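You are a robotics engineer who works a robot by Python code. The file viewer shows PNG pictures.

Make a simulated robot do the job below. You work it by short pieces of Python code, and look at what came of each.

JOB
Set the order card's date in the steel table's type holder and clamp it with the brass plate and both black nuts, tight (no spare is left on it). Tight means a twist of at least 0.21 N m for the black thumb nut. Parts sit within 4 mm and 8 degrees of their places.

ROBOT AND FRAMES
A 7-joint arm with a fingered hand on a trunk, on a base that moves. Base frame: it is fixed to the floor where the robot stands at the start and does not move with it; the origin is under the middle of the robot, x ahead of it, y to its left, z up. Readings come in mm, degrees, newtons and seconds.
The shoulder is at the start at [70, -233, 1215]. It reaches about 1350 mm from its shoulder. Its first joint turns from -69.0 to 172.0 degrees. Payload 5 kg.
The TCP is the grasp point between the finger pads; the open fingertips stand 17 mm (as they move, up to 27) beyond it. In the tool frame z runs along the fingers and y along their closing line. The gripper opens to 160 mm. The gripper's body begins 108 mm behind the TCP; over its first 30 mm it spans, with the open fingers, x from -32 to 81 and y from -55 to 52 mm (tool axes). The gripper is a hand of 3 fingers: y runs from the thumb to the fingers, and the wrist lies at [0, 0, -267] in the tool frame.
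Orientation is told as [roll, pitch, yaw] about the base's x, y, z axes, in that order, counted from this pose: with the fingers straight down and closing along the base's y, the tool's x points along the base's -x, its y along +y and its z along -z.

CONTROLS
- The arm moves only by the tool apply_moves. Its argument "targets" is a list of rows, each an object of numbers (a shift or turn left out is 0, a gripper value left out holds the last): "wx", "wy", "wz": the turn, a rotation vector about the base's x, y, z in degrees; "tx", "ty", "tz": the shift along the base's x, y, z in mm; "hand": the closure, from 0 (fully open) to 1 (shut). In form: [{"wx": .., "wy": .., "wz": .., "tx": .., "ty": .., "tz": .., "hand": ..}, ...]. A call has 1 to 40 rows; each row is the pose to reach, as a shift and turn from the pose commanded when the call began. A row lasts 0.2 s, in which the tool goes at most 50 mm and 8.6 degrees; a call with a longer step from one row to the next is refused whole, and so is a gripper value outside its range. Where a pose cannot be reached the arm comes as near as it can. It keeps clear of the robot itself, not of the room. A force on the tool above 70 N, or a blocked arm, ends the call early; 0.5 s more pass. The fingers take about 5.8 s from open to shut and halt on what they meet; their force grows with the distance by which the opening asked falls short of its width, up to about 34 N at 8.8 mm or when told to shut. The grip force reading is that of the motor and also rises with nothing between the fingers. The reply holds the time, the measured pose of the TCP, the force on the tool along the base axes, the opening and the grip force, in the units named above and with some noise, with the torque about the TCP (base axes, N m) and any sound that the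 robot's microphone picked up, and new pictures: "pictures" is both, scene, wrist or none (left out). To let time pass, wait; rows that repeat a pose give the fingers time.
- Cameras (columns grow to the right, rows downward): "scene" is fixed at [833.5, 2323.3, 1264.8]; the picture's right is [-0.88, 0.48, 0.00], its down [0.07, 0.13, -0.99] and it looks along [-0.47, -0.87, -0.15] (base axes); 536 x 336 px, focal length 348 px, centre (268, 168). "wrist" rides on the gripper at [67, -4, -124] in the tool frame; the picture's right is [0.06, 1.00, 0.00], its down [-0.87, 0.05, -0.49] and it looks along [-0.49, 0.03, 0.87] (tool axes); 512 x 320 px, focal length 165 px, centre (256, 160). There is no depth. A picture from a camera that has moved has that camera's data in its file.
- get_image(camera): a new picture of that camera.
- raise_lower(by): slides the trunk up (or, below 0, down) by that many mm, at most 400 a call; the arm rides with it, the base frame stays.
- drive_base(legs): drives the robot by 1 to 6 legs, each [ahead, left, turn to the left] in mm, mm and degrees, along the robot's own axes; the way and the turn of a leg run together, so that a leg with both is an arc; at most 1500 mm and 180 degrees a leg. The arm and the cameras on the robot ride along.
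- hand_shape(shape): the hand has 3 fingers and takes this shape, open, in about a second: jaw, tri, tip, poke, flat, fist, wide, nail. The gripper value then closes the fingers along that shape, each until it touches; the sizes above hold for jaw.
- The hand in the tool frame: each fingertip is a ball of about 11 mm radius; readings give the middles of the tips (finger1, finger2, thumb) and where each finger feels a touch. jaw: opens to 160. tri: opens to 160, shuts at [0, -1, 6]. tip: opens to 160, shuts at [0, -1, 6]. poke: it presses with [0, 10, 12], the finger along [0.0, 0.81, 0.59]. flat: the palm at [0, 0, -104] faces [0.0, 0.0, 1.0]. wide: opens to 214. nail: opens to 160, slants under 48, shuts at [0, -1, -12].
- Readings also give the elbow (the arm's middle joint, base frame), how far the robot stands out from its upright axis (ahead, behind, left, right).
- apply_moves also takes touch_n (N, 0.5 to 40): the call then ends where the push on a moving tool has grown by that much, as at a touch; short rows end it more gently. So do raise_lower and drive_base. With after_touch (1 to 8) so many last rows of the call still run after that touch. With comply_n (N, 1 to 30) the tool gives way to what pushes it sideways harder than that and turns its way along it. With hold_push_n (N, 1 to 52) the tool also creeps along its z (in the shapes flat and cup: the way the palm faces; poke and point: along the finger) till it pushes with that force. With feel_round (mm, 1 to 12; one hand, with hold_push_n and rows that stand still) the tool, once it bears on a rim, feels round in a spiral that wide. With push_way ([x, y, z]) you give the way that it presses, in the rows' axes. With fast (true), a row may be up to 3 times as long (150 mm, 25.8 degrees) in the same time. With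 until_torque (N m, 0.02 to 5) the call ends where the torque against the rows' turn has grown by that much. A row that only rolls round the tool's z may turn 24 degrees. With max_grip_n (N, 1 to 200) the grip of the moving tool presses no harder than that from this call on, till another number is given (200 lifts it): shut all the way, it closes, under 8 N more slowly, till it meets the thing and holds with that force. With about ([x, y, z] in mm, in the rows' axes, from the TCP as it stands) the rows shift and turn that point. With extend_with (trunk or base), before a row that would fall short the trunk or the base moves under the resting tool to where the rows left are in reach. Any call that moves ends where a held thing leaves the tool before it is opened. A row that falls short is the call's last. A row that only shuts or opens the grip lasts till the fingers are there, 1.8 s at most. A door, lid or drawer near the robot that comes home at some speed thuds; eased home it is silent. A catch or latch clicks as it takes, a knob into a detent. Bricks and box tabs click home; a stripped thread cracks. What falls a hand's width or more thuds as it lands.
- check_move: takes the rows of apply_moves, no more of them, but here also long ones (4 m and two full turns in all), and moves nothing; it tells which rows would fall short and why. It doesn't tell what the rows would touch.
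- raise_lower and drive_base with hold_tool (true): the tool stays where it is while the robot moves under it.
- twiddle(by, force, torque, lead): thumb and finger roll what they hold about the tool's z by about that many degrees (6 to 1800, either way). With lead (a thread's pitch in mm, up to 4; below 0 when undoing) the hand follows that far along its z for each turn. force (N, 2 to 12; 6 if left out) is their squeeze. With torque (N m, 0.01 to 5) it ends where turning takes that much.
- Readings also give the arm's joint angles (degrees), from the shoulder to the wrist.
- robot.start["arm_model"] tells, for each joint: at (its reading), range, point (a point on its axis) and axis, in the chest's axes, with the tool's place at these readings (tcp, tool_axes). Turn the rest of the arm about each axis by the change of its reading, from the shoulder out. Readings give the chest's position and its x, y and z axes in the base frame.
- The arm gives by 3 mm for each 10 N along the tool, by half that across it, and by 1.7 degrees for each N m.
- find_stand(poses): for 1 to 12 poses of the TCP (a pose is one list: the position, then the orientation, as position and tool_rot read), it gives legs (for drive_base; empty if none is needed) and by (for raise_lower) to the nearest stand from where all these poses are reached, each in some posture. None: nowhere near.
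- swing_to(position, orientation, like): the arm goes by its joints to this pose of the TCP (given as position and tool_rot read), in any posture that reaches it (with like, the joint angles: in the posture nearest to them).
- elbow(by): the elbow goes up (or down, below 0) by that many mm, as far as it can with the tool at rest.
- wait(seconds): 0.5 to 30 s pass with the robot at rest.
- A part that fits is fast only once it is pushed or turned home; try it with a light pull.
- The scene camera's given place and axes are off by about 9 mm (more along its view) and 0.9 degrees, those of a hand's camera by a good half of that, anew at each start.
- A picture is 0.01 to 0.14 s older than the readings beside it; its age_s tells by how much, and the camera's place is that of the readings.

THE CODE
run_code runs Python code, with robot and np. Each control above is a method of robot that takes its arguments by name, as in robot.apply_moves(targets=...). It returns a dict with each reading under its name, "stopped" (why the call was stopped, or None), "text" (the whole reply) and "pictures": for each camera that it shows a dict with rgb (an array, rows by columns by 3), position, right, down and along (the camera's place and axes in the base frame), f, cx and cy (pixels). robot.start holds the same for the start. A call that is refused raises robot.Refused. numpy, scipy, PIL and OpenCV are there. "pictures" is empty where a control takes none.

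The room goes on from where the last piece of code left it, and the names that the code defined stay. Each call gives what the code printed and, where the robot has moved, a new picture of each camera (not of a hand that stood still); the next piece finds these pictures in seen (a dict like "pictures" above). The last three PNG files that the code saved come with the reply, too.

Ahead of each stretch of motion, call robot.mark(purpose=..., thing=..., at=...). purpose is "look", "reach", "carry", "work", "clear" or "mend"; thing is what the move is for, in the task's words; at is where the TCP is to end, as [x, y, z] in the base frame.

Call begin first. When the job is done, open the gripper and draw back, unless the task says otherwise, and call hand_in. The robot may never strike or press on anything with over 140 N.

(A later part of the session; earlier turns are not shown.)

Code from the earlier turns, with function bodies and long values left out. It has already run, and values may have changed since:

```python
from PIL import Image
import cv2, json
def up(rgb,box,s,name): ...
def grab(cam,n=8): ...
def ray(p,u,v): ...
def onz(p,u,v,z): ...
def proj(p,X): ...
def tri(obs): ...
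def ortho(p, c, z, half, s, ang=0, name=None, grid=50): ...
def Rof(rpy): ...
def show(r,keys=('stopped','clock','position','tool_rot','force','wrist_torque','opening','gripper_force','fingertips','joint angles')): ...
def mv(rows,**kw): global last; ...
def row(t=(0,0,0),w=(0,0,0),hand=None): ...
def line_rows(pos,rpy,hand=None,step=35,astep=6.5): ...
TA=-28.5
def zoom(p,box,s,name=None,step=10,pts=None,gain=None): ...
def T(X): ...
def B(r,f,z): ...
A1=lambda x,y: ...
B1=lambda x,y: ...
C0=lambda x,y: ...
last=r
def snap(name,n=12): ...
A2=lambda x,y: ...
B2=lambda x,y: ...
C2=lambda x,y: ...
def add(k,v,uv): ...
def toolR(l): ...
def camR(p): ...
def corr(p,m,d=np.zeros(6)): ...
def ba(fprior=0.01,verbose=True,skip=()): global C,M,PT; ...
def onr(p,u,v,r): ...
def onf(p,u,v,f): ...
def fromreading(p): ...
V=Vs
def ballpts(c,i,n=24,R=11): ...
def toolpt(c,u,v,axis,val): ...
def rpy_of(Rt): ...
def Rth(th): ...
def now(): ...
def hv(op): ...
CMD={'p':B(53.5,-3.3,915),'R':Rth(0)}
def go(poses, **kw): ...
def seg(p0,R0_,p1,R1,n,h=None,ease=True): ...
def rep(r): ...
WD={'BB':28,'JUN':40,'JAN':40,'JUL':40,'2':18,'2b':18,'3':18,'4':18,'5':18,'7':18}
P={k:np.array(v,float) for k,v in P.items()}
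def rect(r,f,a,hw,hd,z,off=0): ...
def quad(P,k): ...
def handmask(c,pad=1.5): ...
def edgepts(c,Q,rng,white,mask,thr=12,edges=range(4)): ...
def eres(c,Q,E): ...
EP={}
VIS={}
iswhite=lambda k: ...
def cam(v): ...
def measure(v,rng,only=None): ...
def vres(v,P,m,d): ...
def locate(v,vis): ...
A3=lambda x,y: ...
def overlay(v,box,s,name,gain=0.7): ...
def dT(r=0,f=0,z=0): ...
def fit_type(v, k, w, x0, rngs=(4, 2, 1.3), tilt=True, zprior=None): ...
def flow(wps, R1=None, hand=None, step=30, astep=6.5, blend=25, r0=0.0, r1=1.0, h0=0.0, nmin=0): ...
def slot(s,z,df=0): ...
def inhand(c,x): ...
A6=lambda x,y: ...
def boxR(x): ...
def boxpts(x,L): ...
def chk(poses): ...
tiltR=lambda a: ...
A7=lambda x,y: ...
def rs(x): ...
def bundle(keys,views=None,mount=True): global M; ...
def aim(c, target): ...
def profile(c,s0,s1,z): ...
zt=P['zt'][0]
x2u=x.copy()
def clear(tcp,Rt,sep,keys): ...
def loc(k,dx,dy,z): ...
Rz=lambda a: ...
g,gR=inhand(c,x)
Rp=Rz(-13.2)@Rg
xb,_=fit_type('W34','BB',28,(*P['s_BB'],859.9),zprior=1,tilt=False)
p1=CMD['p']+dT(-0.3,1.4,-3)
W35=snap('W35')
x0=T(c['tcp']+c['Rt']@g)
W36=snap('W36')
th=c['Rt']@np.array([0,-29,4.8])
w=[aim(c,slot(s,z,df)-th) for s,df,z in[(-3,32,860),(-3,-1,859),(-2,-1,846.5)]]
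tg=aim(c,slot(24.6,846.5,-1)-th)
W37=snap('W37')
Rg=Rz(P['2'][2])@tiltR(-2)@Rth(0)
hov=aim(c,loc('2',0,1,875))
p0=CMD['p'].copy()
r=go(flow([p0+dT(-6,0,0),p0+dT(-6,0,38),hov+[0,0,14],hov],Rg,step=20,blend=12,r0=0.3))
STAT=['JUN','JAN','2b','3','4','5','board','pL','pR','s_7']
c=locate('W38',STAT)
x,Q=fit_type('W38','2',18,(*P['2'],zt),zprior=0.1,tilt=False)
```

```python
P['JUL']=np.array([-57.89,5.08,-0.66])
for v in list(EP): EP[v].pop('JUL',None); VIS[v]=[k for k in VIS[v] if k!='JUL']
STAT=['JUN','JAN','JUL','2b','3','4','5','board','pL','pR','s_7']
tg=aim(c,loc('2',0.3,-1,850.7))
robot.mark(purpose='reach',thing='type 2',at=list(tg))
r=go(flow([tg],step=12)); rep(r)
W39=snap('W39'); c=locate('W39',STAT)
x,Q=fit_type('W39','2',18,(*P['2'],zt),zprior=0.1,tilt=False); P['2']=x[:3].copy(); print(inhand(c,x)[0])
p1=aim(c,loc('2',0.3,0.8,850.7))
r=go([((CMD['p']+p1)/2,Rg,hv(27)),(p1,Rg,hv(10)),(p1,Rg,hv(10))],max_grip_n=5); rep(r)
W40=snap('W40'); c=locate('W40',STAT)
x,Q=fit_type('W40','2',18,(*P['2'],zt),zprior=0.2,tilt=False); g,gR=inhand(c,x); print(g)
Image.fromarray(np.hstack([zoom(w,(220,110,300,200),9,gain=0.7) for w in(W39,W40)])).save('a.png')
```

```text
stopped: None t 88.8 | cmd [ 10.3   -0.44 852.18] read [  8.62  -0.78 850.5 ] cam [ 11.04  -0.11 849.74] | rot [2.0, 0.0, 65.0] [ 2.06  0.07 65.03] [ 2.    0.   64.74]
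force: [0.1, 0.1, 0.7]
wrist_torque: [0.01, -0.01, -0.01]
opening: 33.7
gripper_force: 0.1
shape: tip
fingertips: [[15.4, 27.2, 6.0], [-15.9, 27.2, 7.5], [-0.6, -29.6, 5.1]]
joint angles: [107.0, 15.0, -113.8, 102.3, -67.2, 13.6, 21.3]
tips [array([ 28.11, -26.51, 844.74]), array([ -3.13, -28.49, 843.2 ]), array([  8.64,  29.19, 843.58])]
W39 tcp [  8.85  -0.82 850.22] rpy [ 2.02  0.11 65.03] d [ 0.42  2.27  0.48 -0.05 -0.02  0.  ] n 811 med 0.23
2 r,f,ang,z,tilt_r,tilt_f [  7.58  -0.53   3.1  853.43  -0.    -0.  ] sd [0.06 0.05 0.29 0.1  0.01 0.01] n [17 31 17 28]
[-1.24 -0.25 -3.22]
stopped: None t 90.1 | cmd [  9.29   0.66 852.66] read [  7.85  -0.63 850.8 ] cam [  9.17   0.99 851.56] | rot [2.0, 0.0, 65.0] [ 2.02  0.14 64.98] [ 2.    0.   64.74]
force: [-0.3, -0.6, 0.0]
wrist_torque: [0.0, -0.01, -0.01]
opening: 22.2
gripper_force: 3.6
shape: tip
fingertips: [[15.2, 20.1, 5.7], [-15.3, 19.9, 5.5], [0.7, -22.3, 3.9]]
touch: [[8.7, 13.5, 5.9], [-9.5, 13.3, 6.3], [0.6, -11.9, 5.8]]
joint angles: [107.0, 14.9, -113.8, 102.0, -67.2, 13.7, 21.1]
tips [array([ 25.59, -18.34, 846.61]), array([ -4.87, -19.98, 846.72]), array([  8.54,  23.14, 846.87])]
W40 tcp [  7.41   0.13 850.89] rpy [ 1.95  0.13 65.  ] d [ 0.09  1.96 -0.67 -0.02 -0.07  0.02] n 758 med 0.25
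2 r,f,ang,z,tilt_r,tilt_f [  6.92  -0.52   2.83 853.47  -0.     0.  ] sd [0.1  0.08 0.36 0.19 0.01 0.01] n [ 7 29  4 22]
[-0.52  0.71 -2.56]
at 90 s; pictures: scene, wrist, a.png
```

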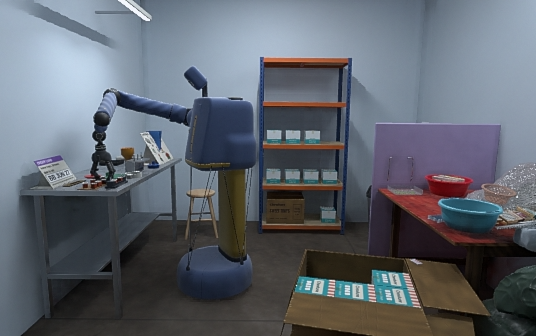

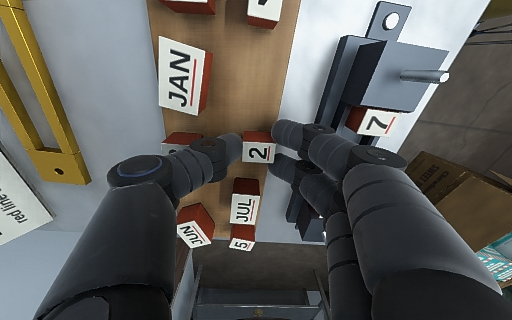

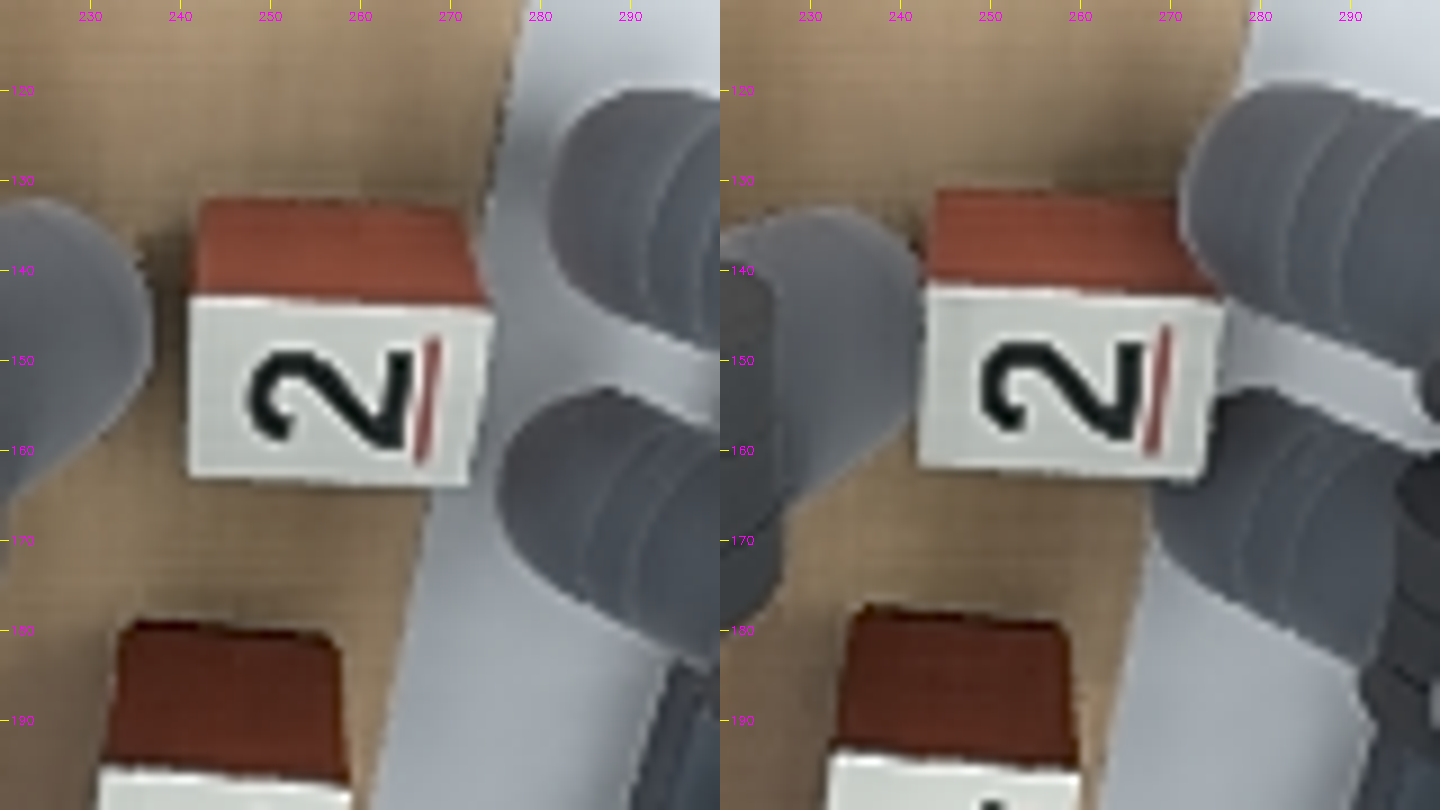

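```python
Rp=Rz(-0.3-x[2])@Rg; hov=aim(c,slot(12,878,0.3)-Rp@g)
robot.mark(purpose='carry',thing='type 2',at=list(hov-[0,0,15]))
r=go(flow([CMD['p']+[0,0,33],hov+[0,0,8],hov],Rp,step=20,blend=14,r0=0.2)); rep(r)
W41=snap('W41'); c=locate('W41',STAT+['s_BB']); x0=T(c['tcp']+c['Rt']@g); print('pred',x0,'slot',T(slot(12,0)))
x,Q=fit_type('W41','2',18,(x0[0],x0[1],-0.3,x0[2]),zprior=0.5,tilt=True)
e=T(slot(12,863))-[x[0],x[1],x[3]]; print(e)
if not r['stopped'] and np.abs(e[:2]).max()<3 and abs(x[2]+.3)<2.5:
    p1=CMD['p']+dT(e[0],e[1],-3); tg=CMD['p']+dT(*e)
    r=go([(p1,Rp,None)]+seg(p1,Rp,tg,Rp,4,ease=False),touch_n=2); rep(r)
    W42=snap('W42'); c=locate('W42',STAT+['s_BB']); x0=T(c['tcp']+c['Rt']@g); print('pred',x0)
    x,Q=fit_type('W42','2',18,(x0[0],x0[1],-0.5,x0[2]),zprior=1,tilt=True)
    if x[3]<866.5 and abs(x[1]+82)<1.5:
        robot.mark(purpose='clear',thing='type 2',at=list(CMD['p']))
        r=go([(CMD['p']+[0,0,0.5],Rp,hv(34))]); rep(r)
W43=snap('W43'); c=locate('W43',STAT+['s_BB'])
Image.fromarray(np.hstack([zoom(w,(220,70,300,200),8,gain=0.6) for w in(W41,W43)])).save('a.png')
ortho(c,slot(0,0),860,(70,35),10,TA+P['H'][2],'b.png',grid=5)
x,Q=fit_type('W43','2',18,(x0[0],x0[1],-0.5,860),zprior=3,tilt=True)
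```

```text
stopped: None t 92.1 | cmd [ 12.13 -80.52 877.19] read [ 10.64 -79.11 877.6 ] cam [ 11.29 -80.52 877.85] | rot [2.1, 0.0, 61.7] [ 1.99 -0.21 61.57] [ 2.    0.   61.61]
force: [0.3, -0.5, -0.5]
wrist_torque: [-0.01, 0.05, -0.01]
opening: 22.1
gripper_force: 3.4
shape: tip
fingertips: [[15.2, 20.1, 5.7], [-14.0, 20.9, 5.7], [0.9, -22.0, 5.4]]
touch: [[8.9, 12.6, 6.4], [-9.0, 14.4, 5.3], [0.9, -11.9, 4.9]]
joint angles: [108.5, 13.3, -110.1, 110.0, -68.2, 13.0, 34.2]
tips [array([  26.49, -100.78,  872.8 ]), array([  -2.71, -101.62,  872.93]), array([ 12.14, -58.72, 871.69])]
W41 tcp [ 10.37 -80.77 877.59] rpy [ 1.99 -0.07 61.56] d [ 0.21  0.93 -0.27 -0.12  0.06 -0.01] n 863 med 0.33
pred [  9.86 -81.39 880.17] slot [  9.72 -81.97   0.  ]
2 r,f,ang,z,tilt_r,tilt_f [  9.91 -81.51  -0.87 880.3    0.09   1.1 ] sd [0.23 0.12 1.11 0.45 2.3  0.74] n [ 6 28  4 23]
[ -0.19  -0.46 -17.3 ]
stopped: stopped in row 5: the force on the tool changed by as much as was asked; the commanded pose now lies on the row's line, as far along as the tool got t 93.8 | cmd [ 10.24 -80.47 860.5 ] read [ 10.24 -80.47 860.5 ] cam [ 10.95 -81.24 861.22] | rot [2.0, -0.1, 61.7] [ 2.07 -0.17 61.64] [ 2.    0.   61.61]
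force: [1.0, -0.4, 1.5]
wrist_torque: [-0.01, 0.04, 0.01]
opening: 21.8
gripper_force: 4.3
shape: tip
fingertips: [[15.2, 20.1, 5.7], [-15.4, 20.1, 5.8], [0.9, -22.0, 5.4]]
touch: [[11.6, 14.8, 9.9], [-10.4, 15.4, 8.4], [-0.6, -11.6, 5.4]]
joint angles: [107.2, 13.1, -110.6, 109.8, -67.8, 11.7, 34.1]
stopped in row 5: the force on the tool changed by as much as was asked; the commanded pose now lies on the row's line, as far along as the tool got
tips [array([  26.18, -101.49,  856.21]), array([  -4.42, -101.57,  856.2 ]), array([ 11.78, -59.44, 855.03])]
W42 tcp [  9.97 -81.94 861.29] rpy [ 2.09 -0.12 61.63] d [-0.15  1.19  0.07 -0.03  0.04 -0.01] n 829 med 0.32
pred [  9.46 -82.56 863.88]
2 r,f,ang,z,tilt_r,tilt_f [  9.44 -82.43   0.11 864.    -2.07   0.97] sd [0.36 0.15 1.25 0.72 2.63 0.9 ] n [ 7 28  4 22]
stopped: None t 94.9 | cmd [ 10.24 -80.47 861.  ] read [ 10.84 -82.42 861.9 ] cam [ 12.17 -82.31 860.62] | rot [2.0, -0.1, 61.7] [ 2.09 -0.17 61.71] [ 2.    0.   61.61]
force: [-0.6, -0.3, -0.6]
wrist_torque: [-0.01, -0.01, -0.01]
opening: 33.6
gripper_force: 0.0
shape: tip
fingertips: [[15.5, 27.1, 5.9], [-14.7, 27.4, 6.3], [-0.7, -29.1, 5.2]]
joint angles: [107.2, 13.1, -110.6, 109.9, -67.8, 11.6, 34.2]
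tips [array([  27.75, -109.55,  855.67]), array([  -2.45, -109.97,  855.36]), array([ 11.34, -53.42, 854.37])]
W43 tcp [ 10.36 -82.69 861.23] rpy [ 2.08 -0.09 61.63] d [ 0.53  1.77  0.61 -0.07  0.03 -0.09] n 848 med 0.32
2 r,f,ang,z,tilt_r,tilt_f [ 10.7  -82.19  -0.68 860.72  -1.01  -1.  ] sd [0.22 0.05 0.53 0.45 1.22 0.66] n [17 30 17 28]
at 95 s; pictures: scene, wrist, a.png, b.png
```

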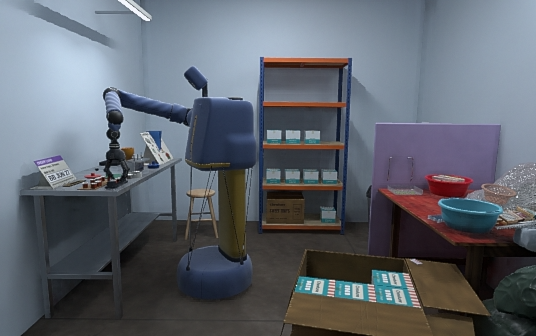

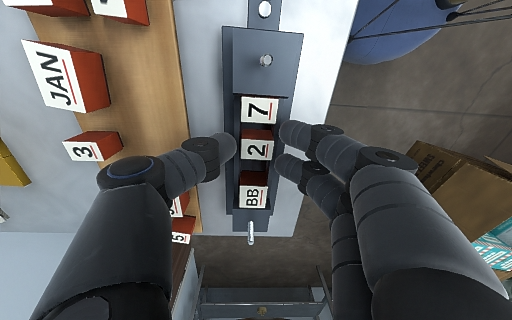

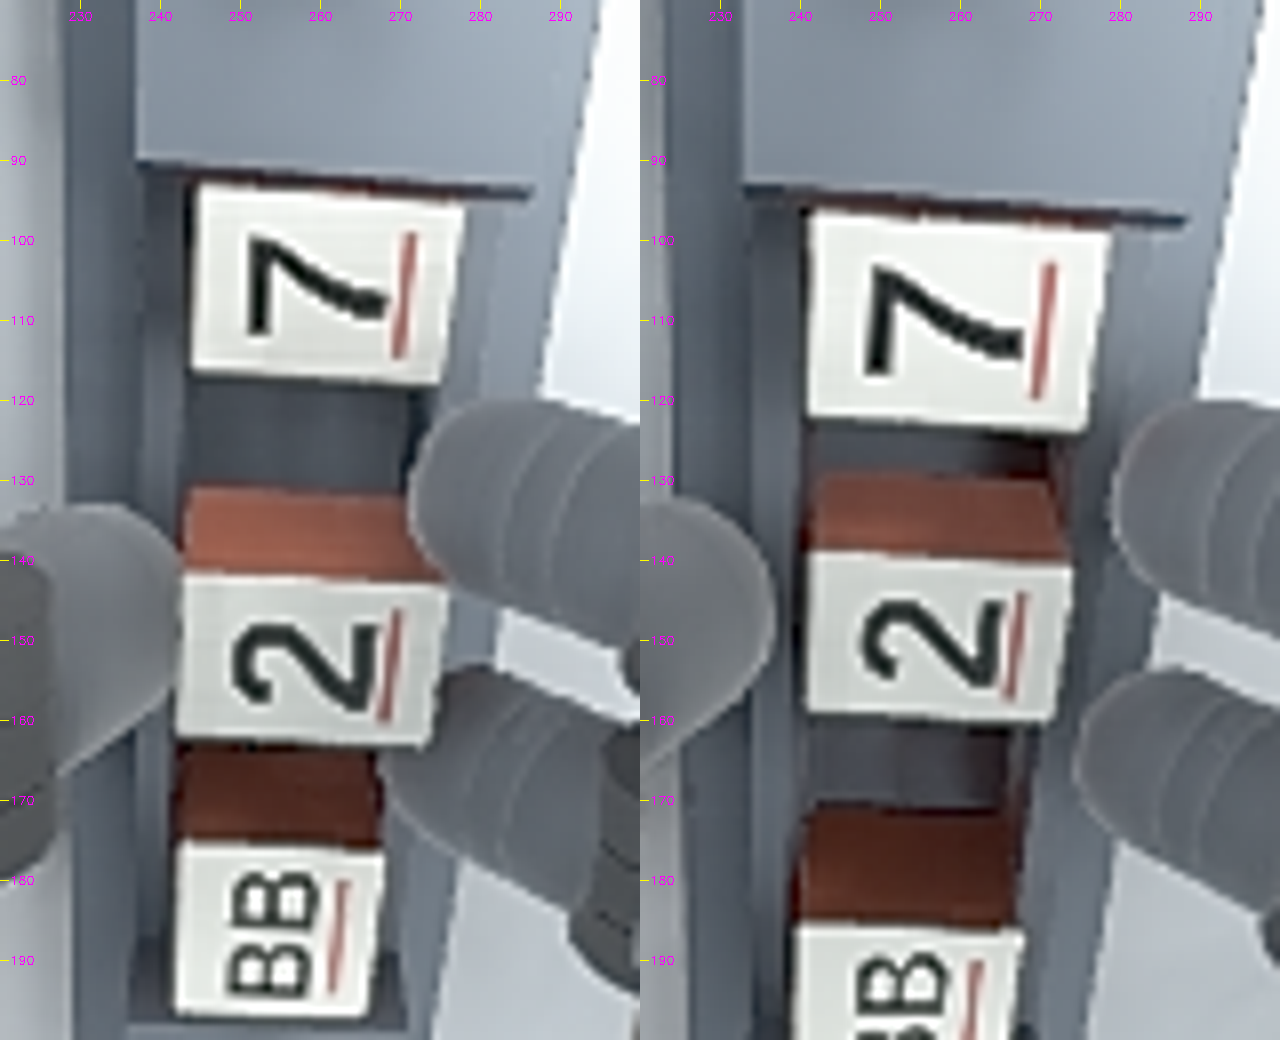

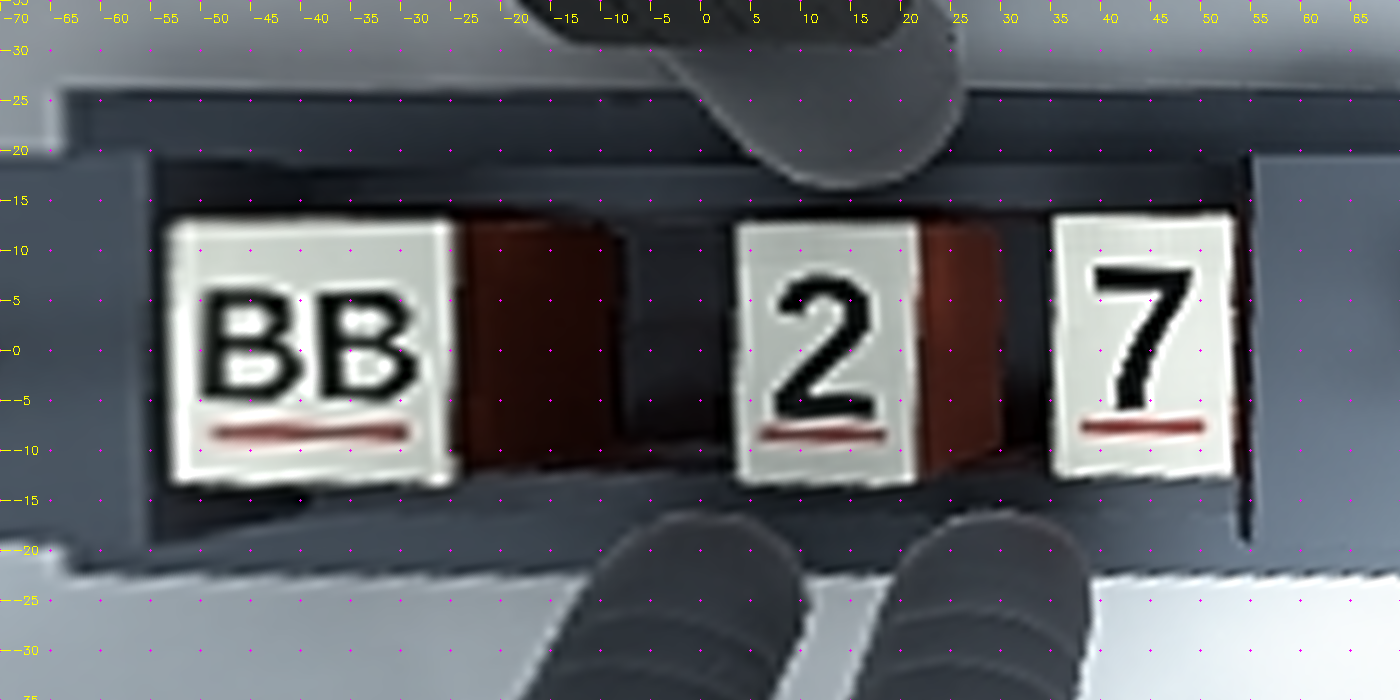

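```python
th=c['Rt']@np.array([0,-29,4.8])
w=[aim(c,slot(s,z,df)-th) for s,df,z in[(-10.8,31,861),(-10.8,-1,860),(-10.6,-1,846.3)]]
robot.mark(purpose='reach',thing='type 2',at=list(w[-1]))
r=go(flow(w,step=10,blend=4),max_grip_n=1); rep(r)
W44=snap('W44'); c=locate('W44',STAT+['s_BB']); print(T(c['tcp']+th),T(slot(-10.6,846.5)))
tg=aim(c,slot(7.3,846.3,-1)-th)
robot.mark(purpose='work',thing='type 2',at=list(tg))
r=go(seg(CMD['p'],Rp,tg,Rp,6),touch_n=3); rep(r)
STAT=['JUN','JAN','JUL','2b','3','4','5','board','pL','pR']
W45=snap('W45'); c=locate('W45',STAT); print(T(c['tcp']+th),T(slot(7.3,846.5)))
ortho(c,slot(0,0),860,(70,35),10,TA+P['H'][2],'b.png',grid=5)
```

```text
stopped: None t 97.1 | cmd [ -12.93 -109.43  851.92] read [ -13.63 -110.49  851.9 ] cam [ -13.35 -109.36  851.59] | rot [2.0, -0.1, 61.7] [ 2.08 -0.05 61.62] [ 2.    0.   61.61]
force: [0.6, 0.1, -0.4]
wrist_torque: [0.02, -0.03, 0.02]
opening: 34.2
gripper_force: 0.0
shape: tip
fingertips: [[15.5, 27.1, 5.9], [-14.7, 27.4, 6.3], [-0.7, -29.1, 5.2]]
joint angles: [105.9, 9.9, -109.5, 108.9, -68.1, 10.8, 36.6]
tips [array([   2.2 , -136.63,  846.66]), array([ -28. , -137. ,  846.3]), array([-14.11, -80.47, 845.33])]
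W44 tcp [ -13.2  -110.66  852.49] rpy [ 2.03 -0.03 61.63] d [-1.21  0.49  0.91 -0.05 -0.03  0.01] n 596 med 0.42
[-13.28 -81.85 846.64] [-12.88 -81.85 846.5 ]
stopped: None t 98.6 | cmd [   5.37 -110.52  851.57] read [   4.75 -111.44  851.1 ] cam [   5.78 -111.9   852.3 ] | rot [2.0, -0.2, 61.8] [ 2.06 -0.15 61.71] [ 2.    0.   61.61]
force: [1.1, 1.5, 0.1]
wrist_torque: [-0.02, 0.02, 0.08]
opening: 34.4
gripper_force: 0.1
shape: tip
fingertips: [[15.5, 27.1, 5.9], [-14.7, 27.4, 6.3], [-0.7, -29.1, 5.2]]
touch: [-, -, [12.1, -31.8, -1.9]]
joint angles: [106.3, 11.3, -110.0, 111.3, -67.6, 10.3, 37.4]
tips [array([  21.36, -139.14,  847.33]), array([  -8.84, -139.57,  847.02]), array([  4.96, -83.01, 846.06])]
W45 tcp [   4.35 -112.54  852.18] rpy [ 2.07 -0.13 61.67] d [ 0.12  1.55 -0.11 -0.01  0.02 -0.03] n 478 med 0.37
[  4.28 -83.73 846.33] [  5.02 -81.94 846.5 ]
at 99 s; pictures: scene, wrist, b.png
```

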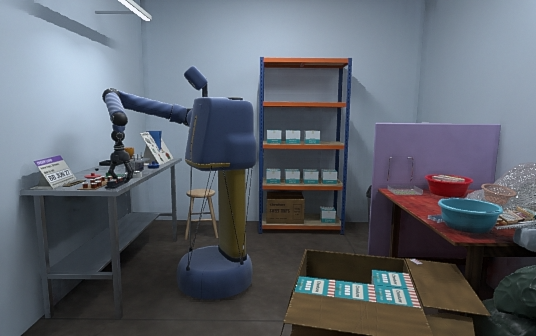

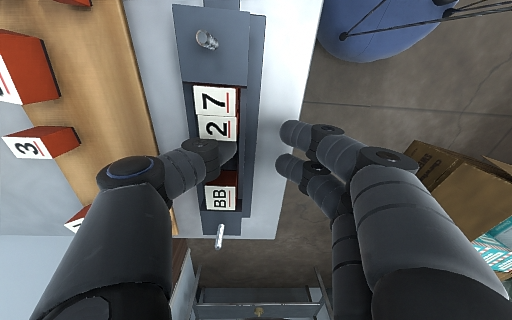

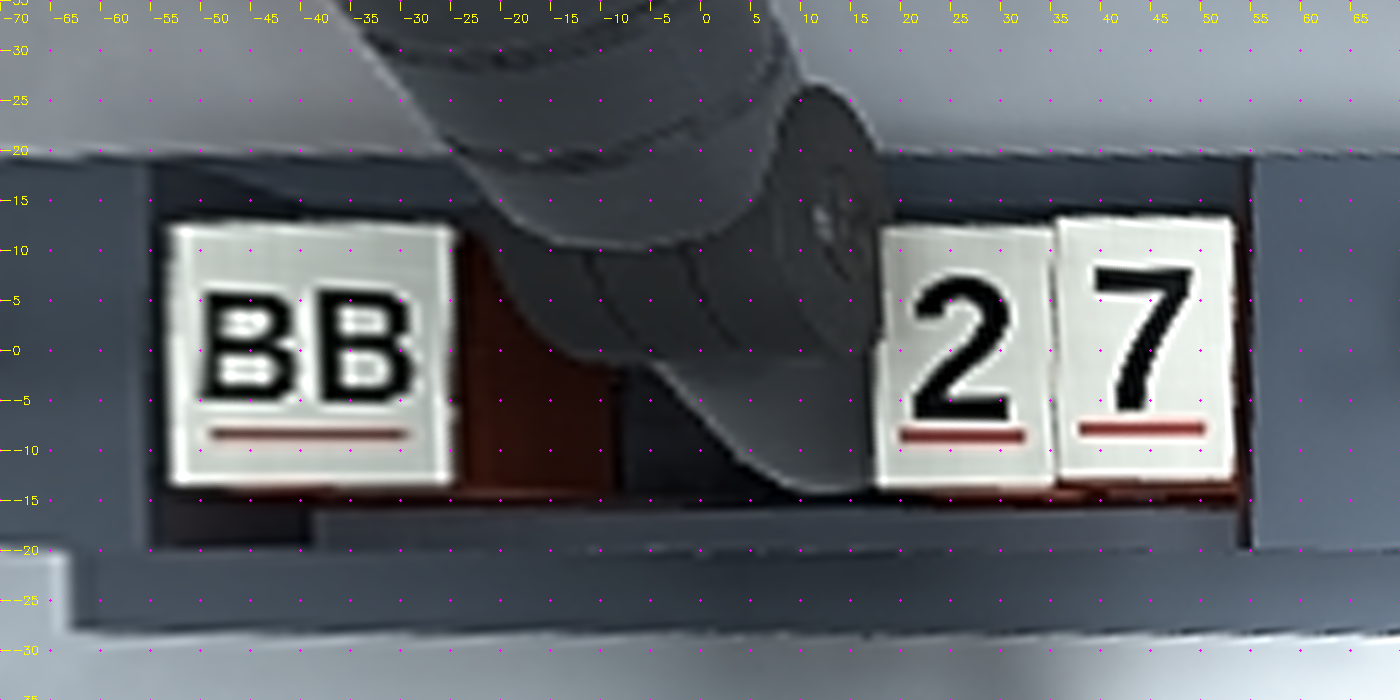

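```python
P['s_2']=np.array([*T(slot(26.5,0,-0.6))[:2],-0.3])
Rg=Rz(25.2)@tiltR(-4)@Rth(0); hov=aim(c,loc('JUN',3,0.7,875))
robot.mark(purpose='reach',thing='type JUN',at=list(hov-[0,0,24]))
p0=CMD['p'].copy()
r=go(flow([p0+dT(-6,0,0),p0+dT(-6,0,42),hov+[0,0,16],hov],Rg,hand=hv(30),h0=0.3,step=26,blend=14,r0=0.3)); rep(r)
STAT=['JAN','JUL','2b','3','4','5','board','pL','pR']
W46=snap('W46'); c=locate('W46',STAT+['JUN'])
x,Q=fit_type('W46','JUN',40,(*P['JUN'],zt),zprior=0.1,tilt=False)
print([T(c['tcp']+c['Rt']@np.array(t)) for t in last['fingertips']],T(loc('JUN',3,0.7,875)))
```

```text
stopped: None t 101.5 | cmd [-97.22  61.43 874.39] read [-96.52  62.29 876.2 ] cam [-96.93  61.47 874.76] | rot [4.1, -0.3, 86.6] [ 4.16 -0.29 86.55] [ 4.   0.  86.7]
force: [0.3, 0.1, 0.4]
wrist_torque: [-0.03, -0.04, 0.0]
opening: 30.6
gripper_force: 0.1
shape: tip
fingertips: [[15.0, 25.6, 5.9], [-14.9, 25.1, 6.5], [0.2, -27.1, 5.0]]
joint angles: [108.7, 3.9, -118.8, 80.4, -66.2, 26.6, -10.2]
tips [array([-72.37,  44.3 , 870.66]), array([-99.65,  32.05, 870.17]), array([-108.07,   85.7 ,  867.81])]
W46 tcp [-97.78  62.02 874.84] rpy [ 4.15 -0.28 86.63] d [ 0.88  0.49  0.08 -0.01 -0.01  0.08] n 404 med 0.15
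JUN r,f,ang,z,tilt_r,tilt_f [-100.64   57.54   25.89  853.44    0.      0.  ] sd [0.06 0.05 0.23 0.1  0.01 0.01] n [11 26 36 17]
[array([-73.19,  44.88, 870.74]), array([-100.46,   32.59,  870.25]), array([-108.95,   86.23,  867.89])] [-98.23  59.42 875.  ]
at 101 s; pictures: scene, wrist
```

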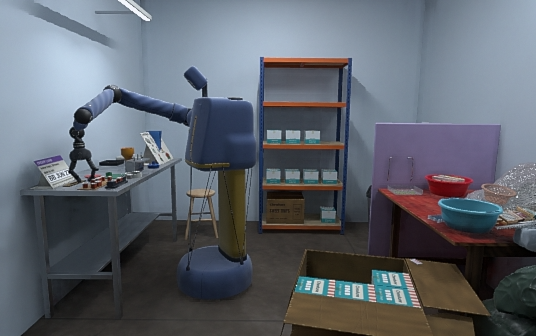

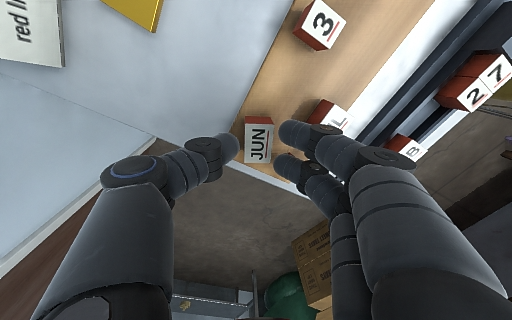

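```python
w=[aim(c,loc('JUN',3,dy,z)) for dy,z in[(0.9,869),(0.7,861),(1.0,855),(2.2,852.5),(4,851.3)]]
r=go([(p,Rg,None) for p in w]); rep(r)
W47=snap('W47'); c=locate('W47',STAT); print(T(loc('JUN',3,4,851.3)))
x,Q=fit_type('W47','JUN',40,(*T(loc('JUN',0,1.5,0))[:2],25.5,zt),zprior=0.3,tilt=True); print(inhand(c,x)[0])
if abs(r['force'][2])<3:
    r=go([(CMD['p'],Rg,hv(15))],max_grip_n=7); rep(r)
W48=snap('W48'); c=locate('W48',STAT)
x,Q=fit_type('W48','JUN',40,(*x[:3],zt),zprior=0.3,tilt=True); g,gR=inhand(c,x); print(g)
Image.fromarray(np.hstack([zoom(w,(220,110,300,200),9,gain=0.7) for w in(W47,W48)])).save('a.png')
```

```text
stopped: None t 102.9 | cmd [-99.08  61.81 850.85] read [-98.83  61.72 851.7 ] cam [-98.74  61.83 851.66] | rot [4.2, -0.4, 86.5] [ 4.06 -0.3  86.58] [ 4.   0.  86.7]
force: [0.1, -0.6, -0.2]
wrist_torque: [-0.01, -0.01, 0.0]
opening: 30.6
gripper_force: 0.0
shape: tip
fingertips: [[15.0, 25.6, 5.9], [-14.9, 25.1, 6.5], [0.2, -27.1, 5.0]]
joint angles: [107.0, 3.6, -119.2, 79.8, -65.5, 25.3, -10.1]
tips [array([-74.17,  44.67, 847.51]), array([-101.45,   32.41,  847.03]), array([-109.9 ,   86.06,  844.75])]
W47 tcp [-100.07   62.    851.16] rpy [ 4.1  -0.33 86.55] d [ 0.78  1.09 -0.5   0.03  0.04 -0.03] n 239 med 0.11
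[-99.64  62.4  851.3 ]
JUN r,f,ang,z,tilt_r,tilt_f [-101.16   58.46   24.06  853.28    1.23    0.75] sd [0.12 0.09 0.21 0.28 0.7  0.4 ] n [13 27 41 24]
[-2.49  2.89 -1.91]
stopped: None t 103.9 | cmd [-99.08  61.81 850.85] read [-98.74  61.77 851.6 ] cam [-98.67  61.93 851.45] | rot [4.1, -0.4, 86.5] [ 4.03 -0.3  86.59] [ 4.   0.  86.7]
force: [-0.7, -0.8, 0.3]
mean force: [-0.25, -0.06, 0.05]
wrist_torque: [-0.01, 0.0, 0.01]
opening: 22.8
gripper_force: 6.8
shape: tip
fingertips: [[15.0, 22.6, 6.2], [-14.8, 23.1, 5.9], [-0.3, -21.8, 4.6]]
touch: [[14.3, 13.1, 5.7], [-15.3, 13.6, 5.1], [0.3, -11.8, 5.2]]
joint angles: [107.0, 3.6, -119.2, 79.8, -65.5, 25.3, -10.1]
tips [array([-75.36,  47.47, 846.78]), array([-102.15,   34.4 ,  847.27]), array([-108.05,   81.19,  845.33])]
W48 tcp [-100.05   62.11  851.05] rpy [ 4.06 -0.32 86.56] d [ 0.82  1.12 -0.4   0.02  0.02 -0.03] n 236 med 0.12
JUN r,f,ang,z,tilt_r,tilt_f [-102.03   60.21   25.4   853.28   -1.24   -0.78] sd [0.13 0.1  0.28 0.29 1.08 0.51] n [10 28 21 15]
[-2.61  1.04 -2.15]
at 104 s; pictures: scene, wrist, a.png
```

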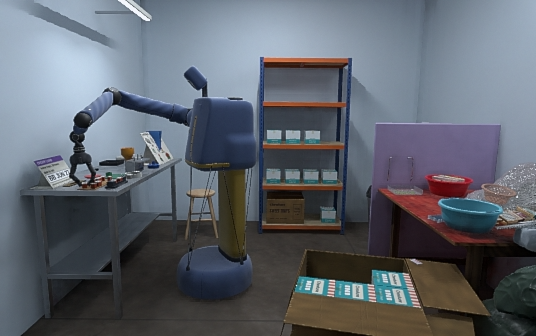

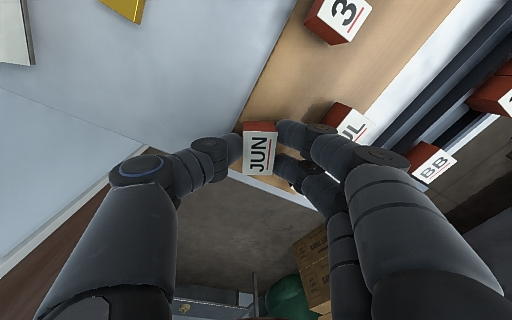

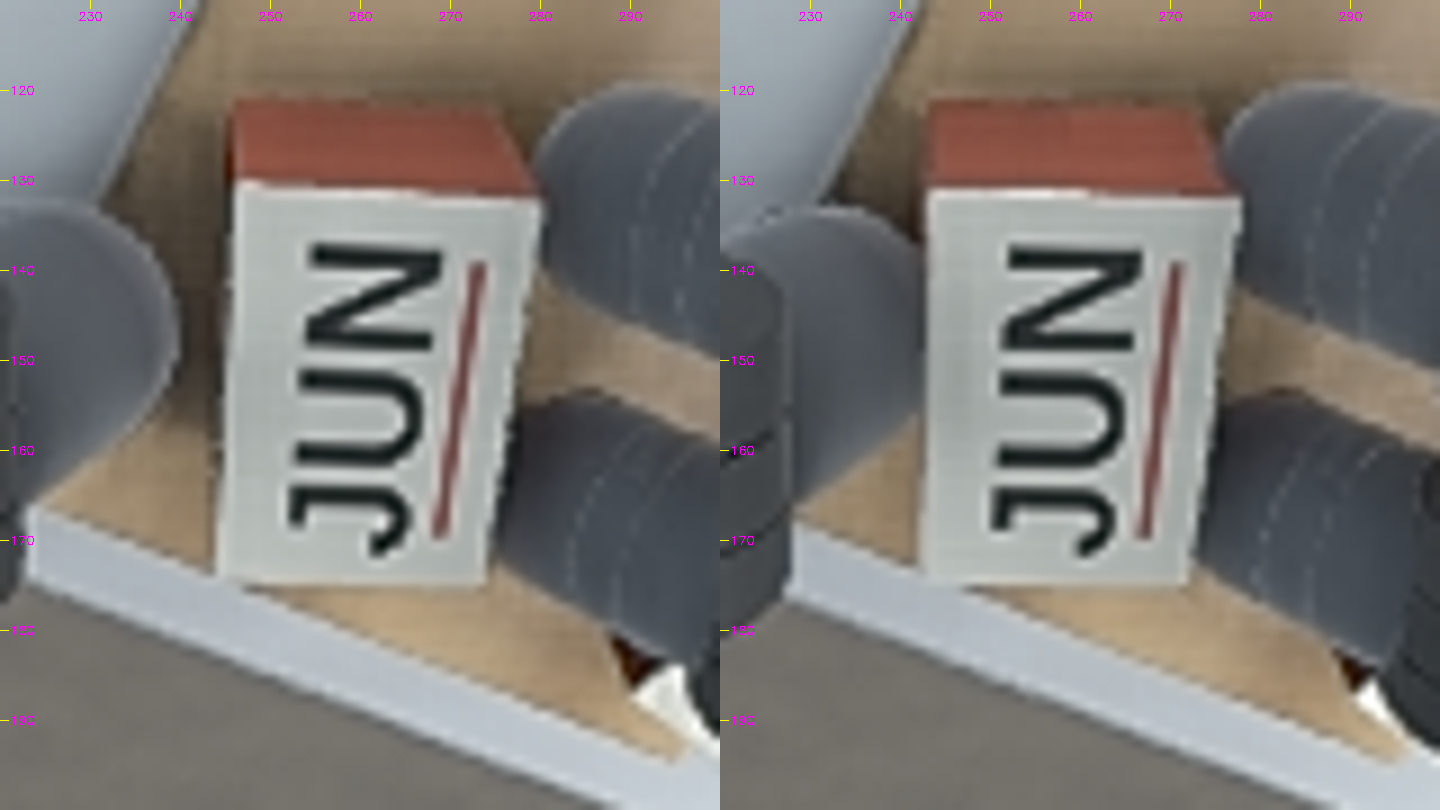

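```python
Rp=Rz(-0.3-25.3)@Rg; hov=aim(c,slot(-3.7,893,0.3)-Rp@g)
robot.mark(purpose='carry',thing='type JUN',at=list(hov-[0,0,29]))
r=go(flow([CMD['p']+[0,0,48],hov+[0,0,10],hov],Rp,step=26,blend=16,r0=0.2)); rep(r)
SEAT=['s_BB','s_2','s_7']
W49=snap('W49')
def maskheld(v,g,hw,hd,h,pad=3):
    c=corr(V[v],M); X=c['tcp']+(g+np.array([(a*(hw+pad),b*(hd+pad),z) for a in(-1,1) for b in(-1,1) for z in(0,h)]))@c['Rt'].T
    m=np.zeros((320,512),np.uint8); cv2.fillConvexPoly(m,cv2.convexHull(proj(c,X).astype(np.int32)),1); V[v]['mask']=m
maskheld('W49',g,20,13,28)
c=locate('W49',STAT+SEAT); x0=T(c['tcp']+c['Rt']@g); print('pred',x0,'slot',T(slot(-3.7,0)))
x,Q=fit_type('W49','JUN',40,(x0[0],x0[1],-0.3,x0[2]),zprior=0.4,tilt=True)
ortho(c,slot(0,0),860,(70,35),10,TA+P['H'][2],'b.png',grid=5)
Qb=Q-[0,0,25]
zoom(W49,(220,70,300,200),9,'a.png',gain=0.7,pts=proj(c,np.vstack([Q,Qb])))
```

```text
stopped: None t 106.6 | cmd [ -2.39 -81.02 890.58] read [ -1.12 -81.97 891.4 ] cam [ -1.3  -81.41 890.7 ] | rot [3.9, -0.3, 61.3] [ 4.01 -0.17 61.2 ] [ 4.   0.  61.1]
force: [0.0, 0.0, -0.6]
wrist_torque: [0.01, 0.02, -0.01]
opening: 21.7
gripper_force: 7.5
shape: tip
fingertips: [[14.4, 21.9, 7.0], [-15.0, 21.5, 6.3], [-0.3, -21.8, 4.6]]
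touch: [[15.0, 13.8, 5.0], [-14.7, 14.1, 5.0], [-0.5, -12.5, 6.7]]
joint angles: [108.3, 13.2, -108.6, 108.1, -68.7, 15.4, 33.4]
tips [array([  12.97, -103.82,  885.2 ]), array([ -16.43, -103.22,  885.96]), array([ -1.51, -59.98, 884.59])]
W49 tcp [ -2.17 -82.43 891.68] rpy [ 3.98 -0.22 61.26] d [-0.48  1.25  0.98  0.02 -0.05  0.06] n 753 med 0.37
pred [ -4.77 -83.3  893.91] slot [ -5.98 -81.88   0.  ]
JUN r,f,ang,z,tilt_r,tilt_f [ -3.24 -82.61  -1.59 896.94   6.71  -1.35] sd [0.31 0.07 0.23 0.64 0.98 0.53] n [ 7 26 19 16]
at 107 s; pictures: scene, wrist, b.png, a.png
```

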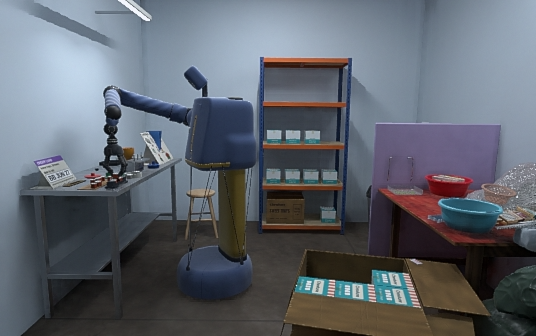

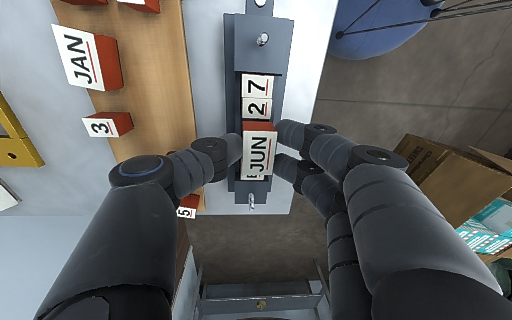

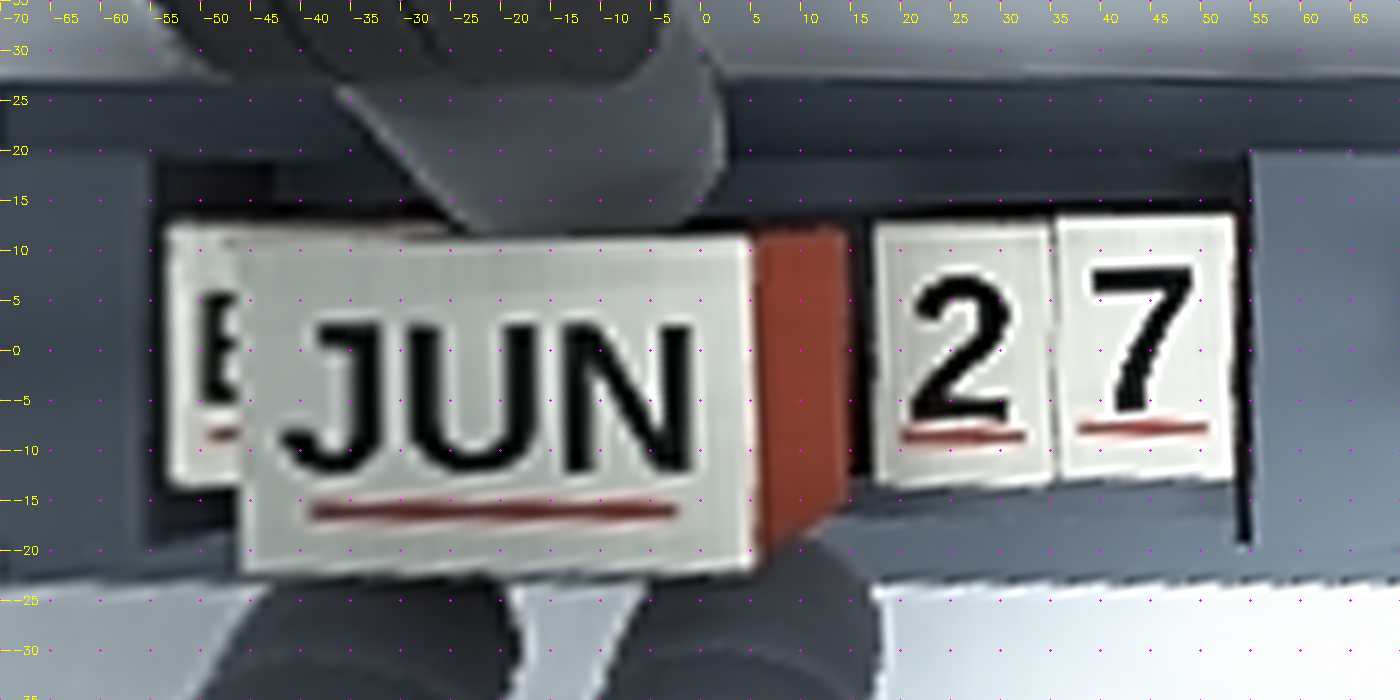

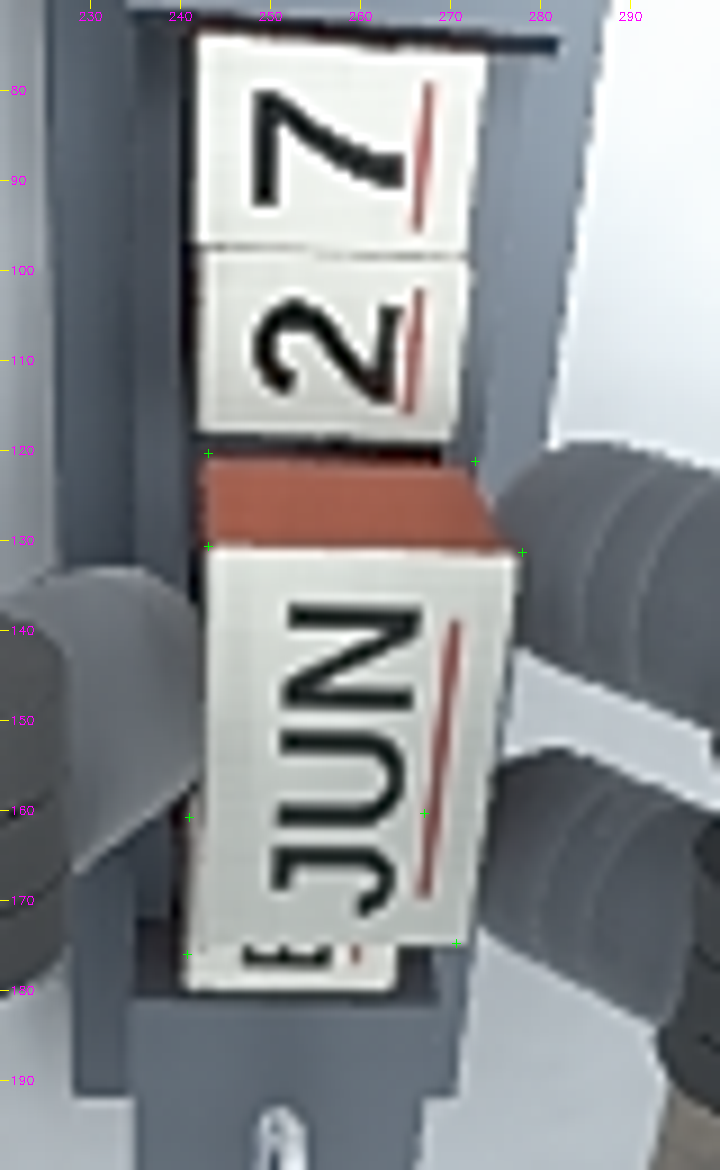

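```python
e=T(slot(-3.7,889.5,0.3))-x0
r=go([(CMD['p']+dT(*e)*k,Rp,None) for k in(0.6,1)]); rep(r)
W50=snap('W50'); maskheld('W50',g,20,13,28); c=locate('W50',STAT+SEAT); x0=T(c['tcp']+c['Rt']@g)
e=T(slot(-3.7,863,0.3))-x0; print('pred',x0,'err',e)
if np.abs(e[:2]).max()<1.5:
    p1=CMD['p']+dT(e[0],e[1],-1.5); tg=CMD['p']+dT(*e)
    r=go([(p1,Rp,None)]+seg(p1,Rp,tg,Rp,9,ease=False),touch_n=2); rep(r)
    W51=snap('W51'); maskheld('W51',g,20,13,28); c=locate('W51',STAT+SEAT); x0=T(c['tcp']+c['Rt']@g); print('pred',x0)
    zoom(W51,(220,60,300,210),8,'a.png',gain=0.7)
```

```text
stopped: None t 107.2 | cmd [ -3.59 -79.3  886.17] read [ -3.77 -80.45 886.4 ] cam [ -3.53 -80.3  885.87] | rot [3.9, -0.3, 61.3] [ 4.06 -0.23 61.39] [ 4.   0.  61.1]
force: [0.7, -0.3, -0.1]
wrist_torque: [-0.03, -0.03, 0.0]
opening: 21.7
gripper_force: 6.6
shape: tip
fingertips: [[14.4, 21.9, 7.0], [-15.0, 21.5, 6.3], [-0.3, -21.8, 4.6]]
touch: [[15.3, 13.9, 6.2], [-14.8, 14.1, 5.4], [-0.3, -12.4, 5.4]]
joint angles: [108.0, 13.1, -108.8, 107.8, -68.6, 15.2, 33.1]
tips [array([  10.8 , -102.66,  880.38]), array([ -18.59, -102.16,  881.17]), array([ -3.82, -58.88, 879.74])]
W50 tcp [ -3.11 -80.99 887.02] rpy [ 4.04 -0.2  61.29] d [-0.82 -0.04  1.14 -0.03 -0.01 -0.11] n 706 med 0.32
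pred [ -5.71 -81.87 889.25] err [ -0.26   0.28 -26.25]
stopped: None t 109.5 | cmd [ -3.85 -79.01 859.92] read [ -4.19 -79.88 860.9 ] cam [ -3.76 -80.32 861.48] | rot [3.9, -0.3, 61.3] [ 3.95 -0.25 61.34] [ 4.   0.  61.1]
force: [0.3, 1.1, -0.1]
wrist_torque: [-0.02, -0.01, 0.0]
opening: 22.4
gripper_force: 6.8
shape: tip
fingertips: [[15.6, 21.8, 6.1], [-15.0, 21.5, 6.3], [-0.3, -21.8, 4.6]]
touch: [[14.3, 12.2, 4.9], [-15.3, 13.2, 6.0], [0.3, -13.1, 7.1]]
joint angles: [106.1, 12.8, -109.7, 107.3, -67.9, 13.2, 32.7]
tips [array([  11.76, -102.54,  856.82]), array([ -18.84, -102.17,  856.74]), array([ -4.03, -58.89, 855.39])]
W51 tcp [ -4.06 -80.94 860.89] rpy [ 4.11 -0.17 61.3 ] d [-0.41  0.56 -0.59  0.    0.18 -0.04] n 737 med 0.41
pred [ -6.67 -81.82 863.12]
at 110 s; pictures: scene, wrist, a.png
```

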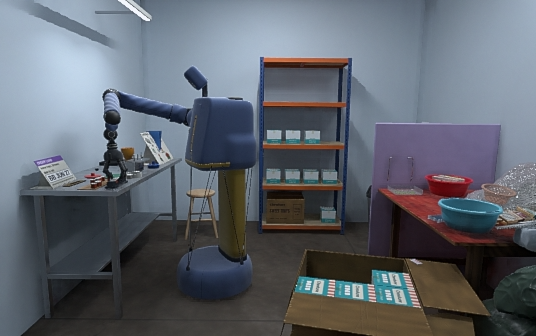

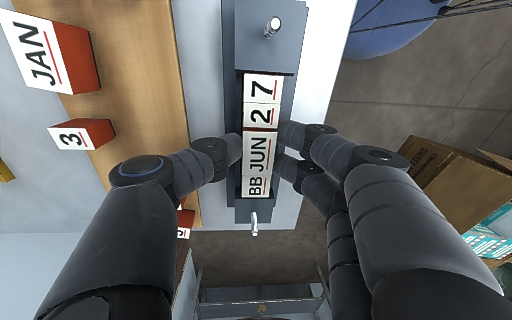

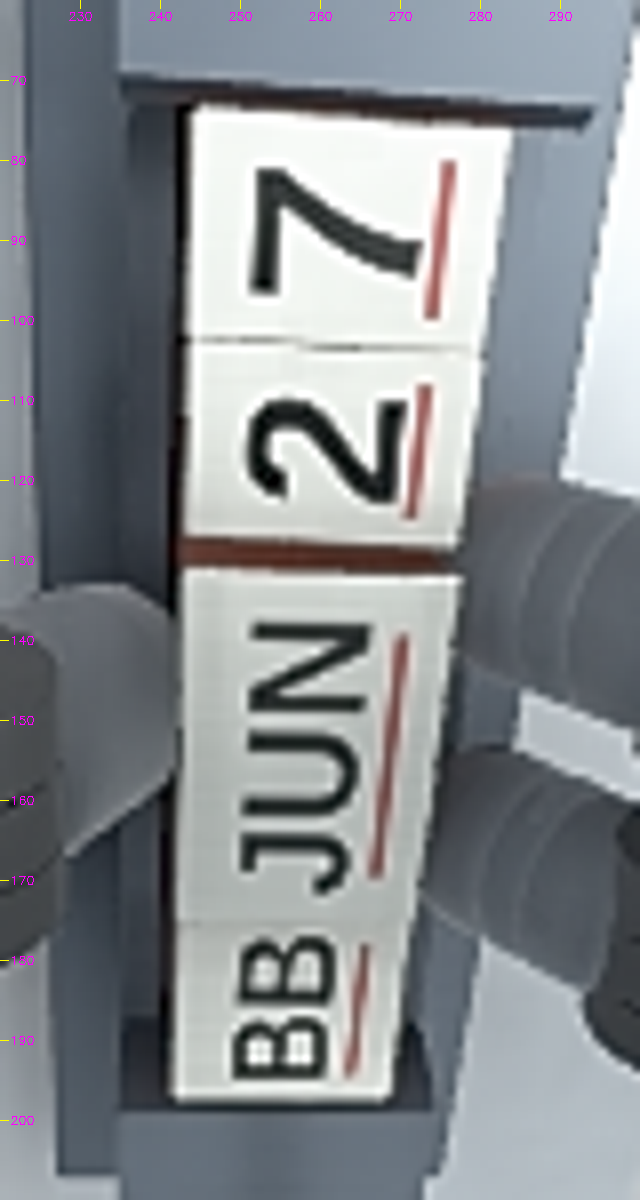

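```python
robot.mark(purpose='clear',thing='type JUN',at=list(CMD['p']))
r=go([(CMD['p'],Rp,hv(47))]); rep(r)
W52=snap('W52'); c=locate('W52',STAT+SEAT)
ortho(c,slot(0,0),860,(95,35),8,TA+P['H'][2],'a.png',grid=5)
ims=[ortho(cam(v),B(25,185,0),825,(100,35),7,TA,grid=10) for v in('W1','W2','W12','W10','W27','W29')]
Image.fromarray(np.vstack(ims[:3])).save('b.png'); Image.fromarray(np.vstack(ims[3:])).save('c.png')
```

```text
stopped: None t 110.8 | cmd [ -3.85 -79.01 859.92] read [ -4.2  -79.66 860.9 ] cam [ -3.73 -80.14 861.48] | rot [3.9, -0.3, 61.3] [ 3.93 -0.26 61.34] [ 4.   0.  61.1]
force: [0.3, 0.7, -0.5]
mean force: [-0.05, 0.07, 0.33]
wrist_torque: [-0.01, 0.01, -0.01]
opening: 46.1
gripper_force: 0.0
shape: tip
fingertips: [[15.0, 34.6, 6.2], [-14.2, 34.8, 6.2], [0.2, -34.1, 4.9]]
joint angles: [106.1, 12.7, -109.7, 107.3, -67.9, 13.2, 32.7]
tips [array([  11.15, -115.12,  857.59]), array([ -18.05, -115.24,  857.74]), array([ -3.47, -46.45, 854.25])]
W52 tcp [ -4.06 -80.82 860.78] rpy [ 4.02 -0.13 61.29] d [-0.44  0.61 -0.7  -0.07  0.14 -0.05] n 849 med 0.41
at 111 s; pictures: scene, wrist, a.png, b.png, c.png
```

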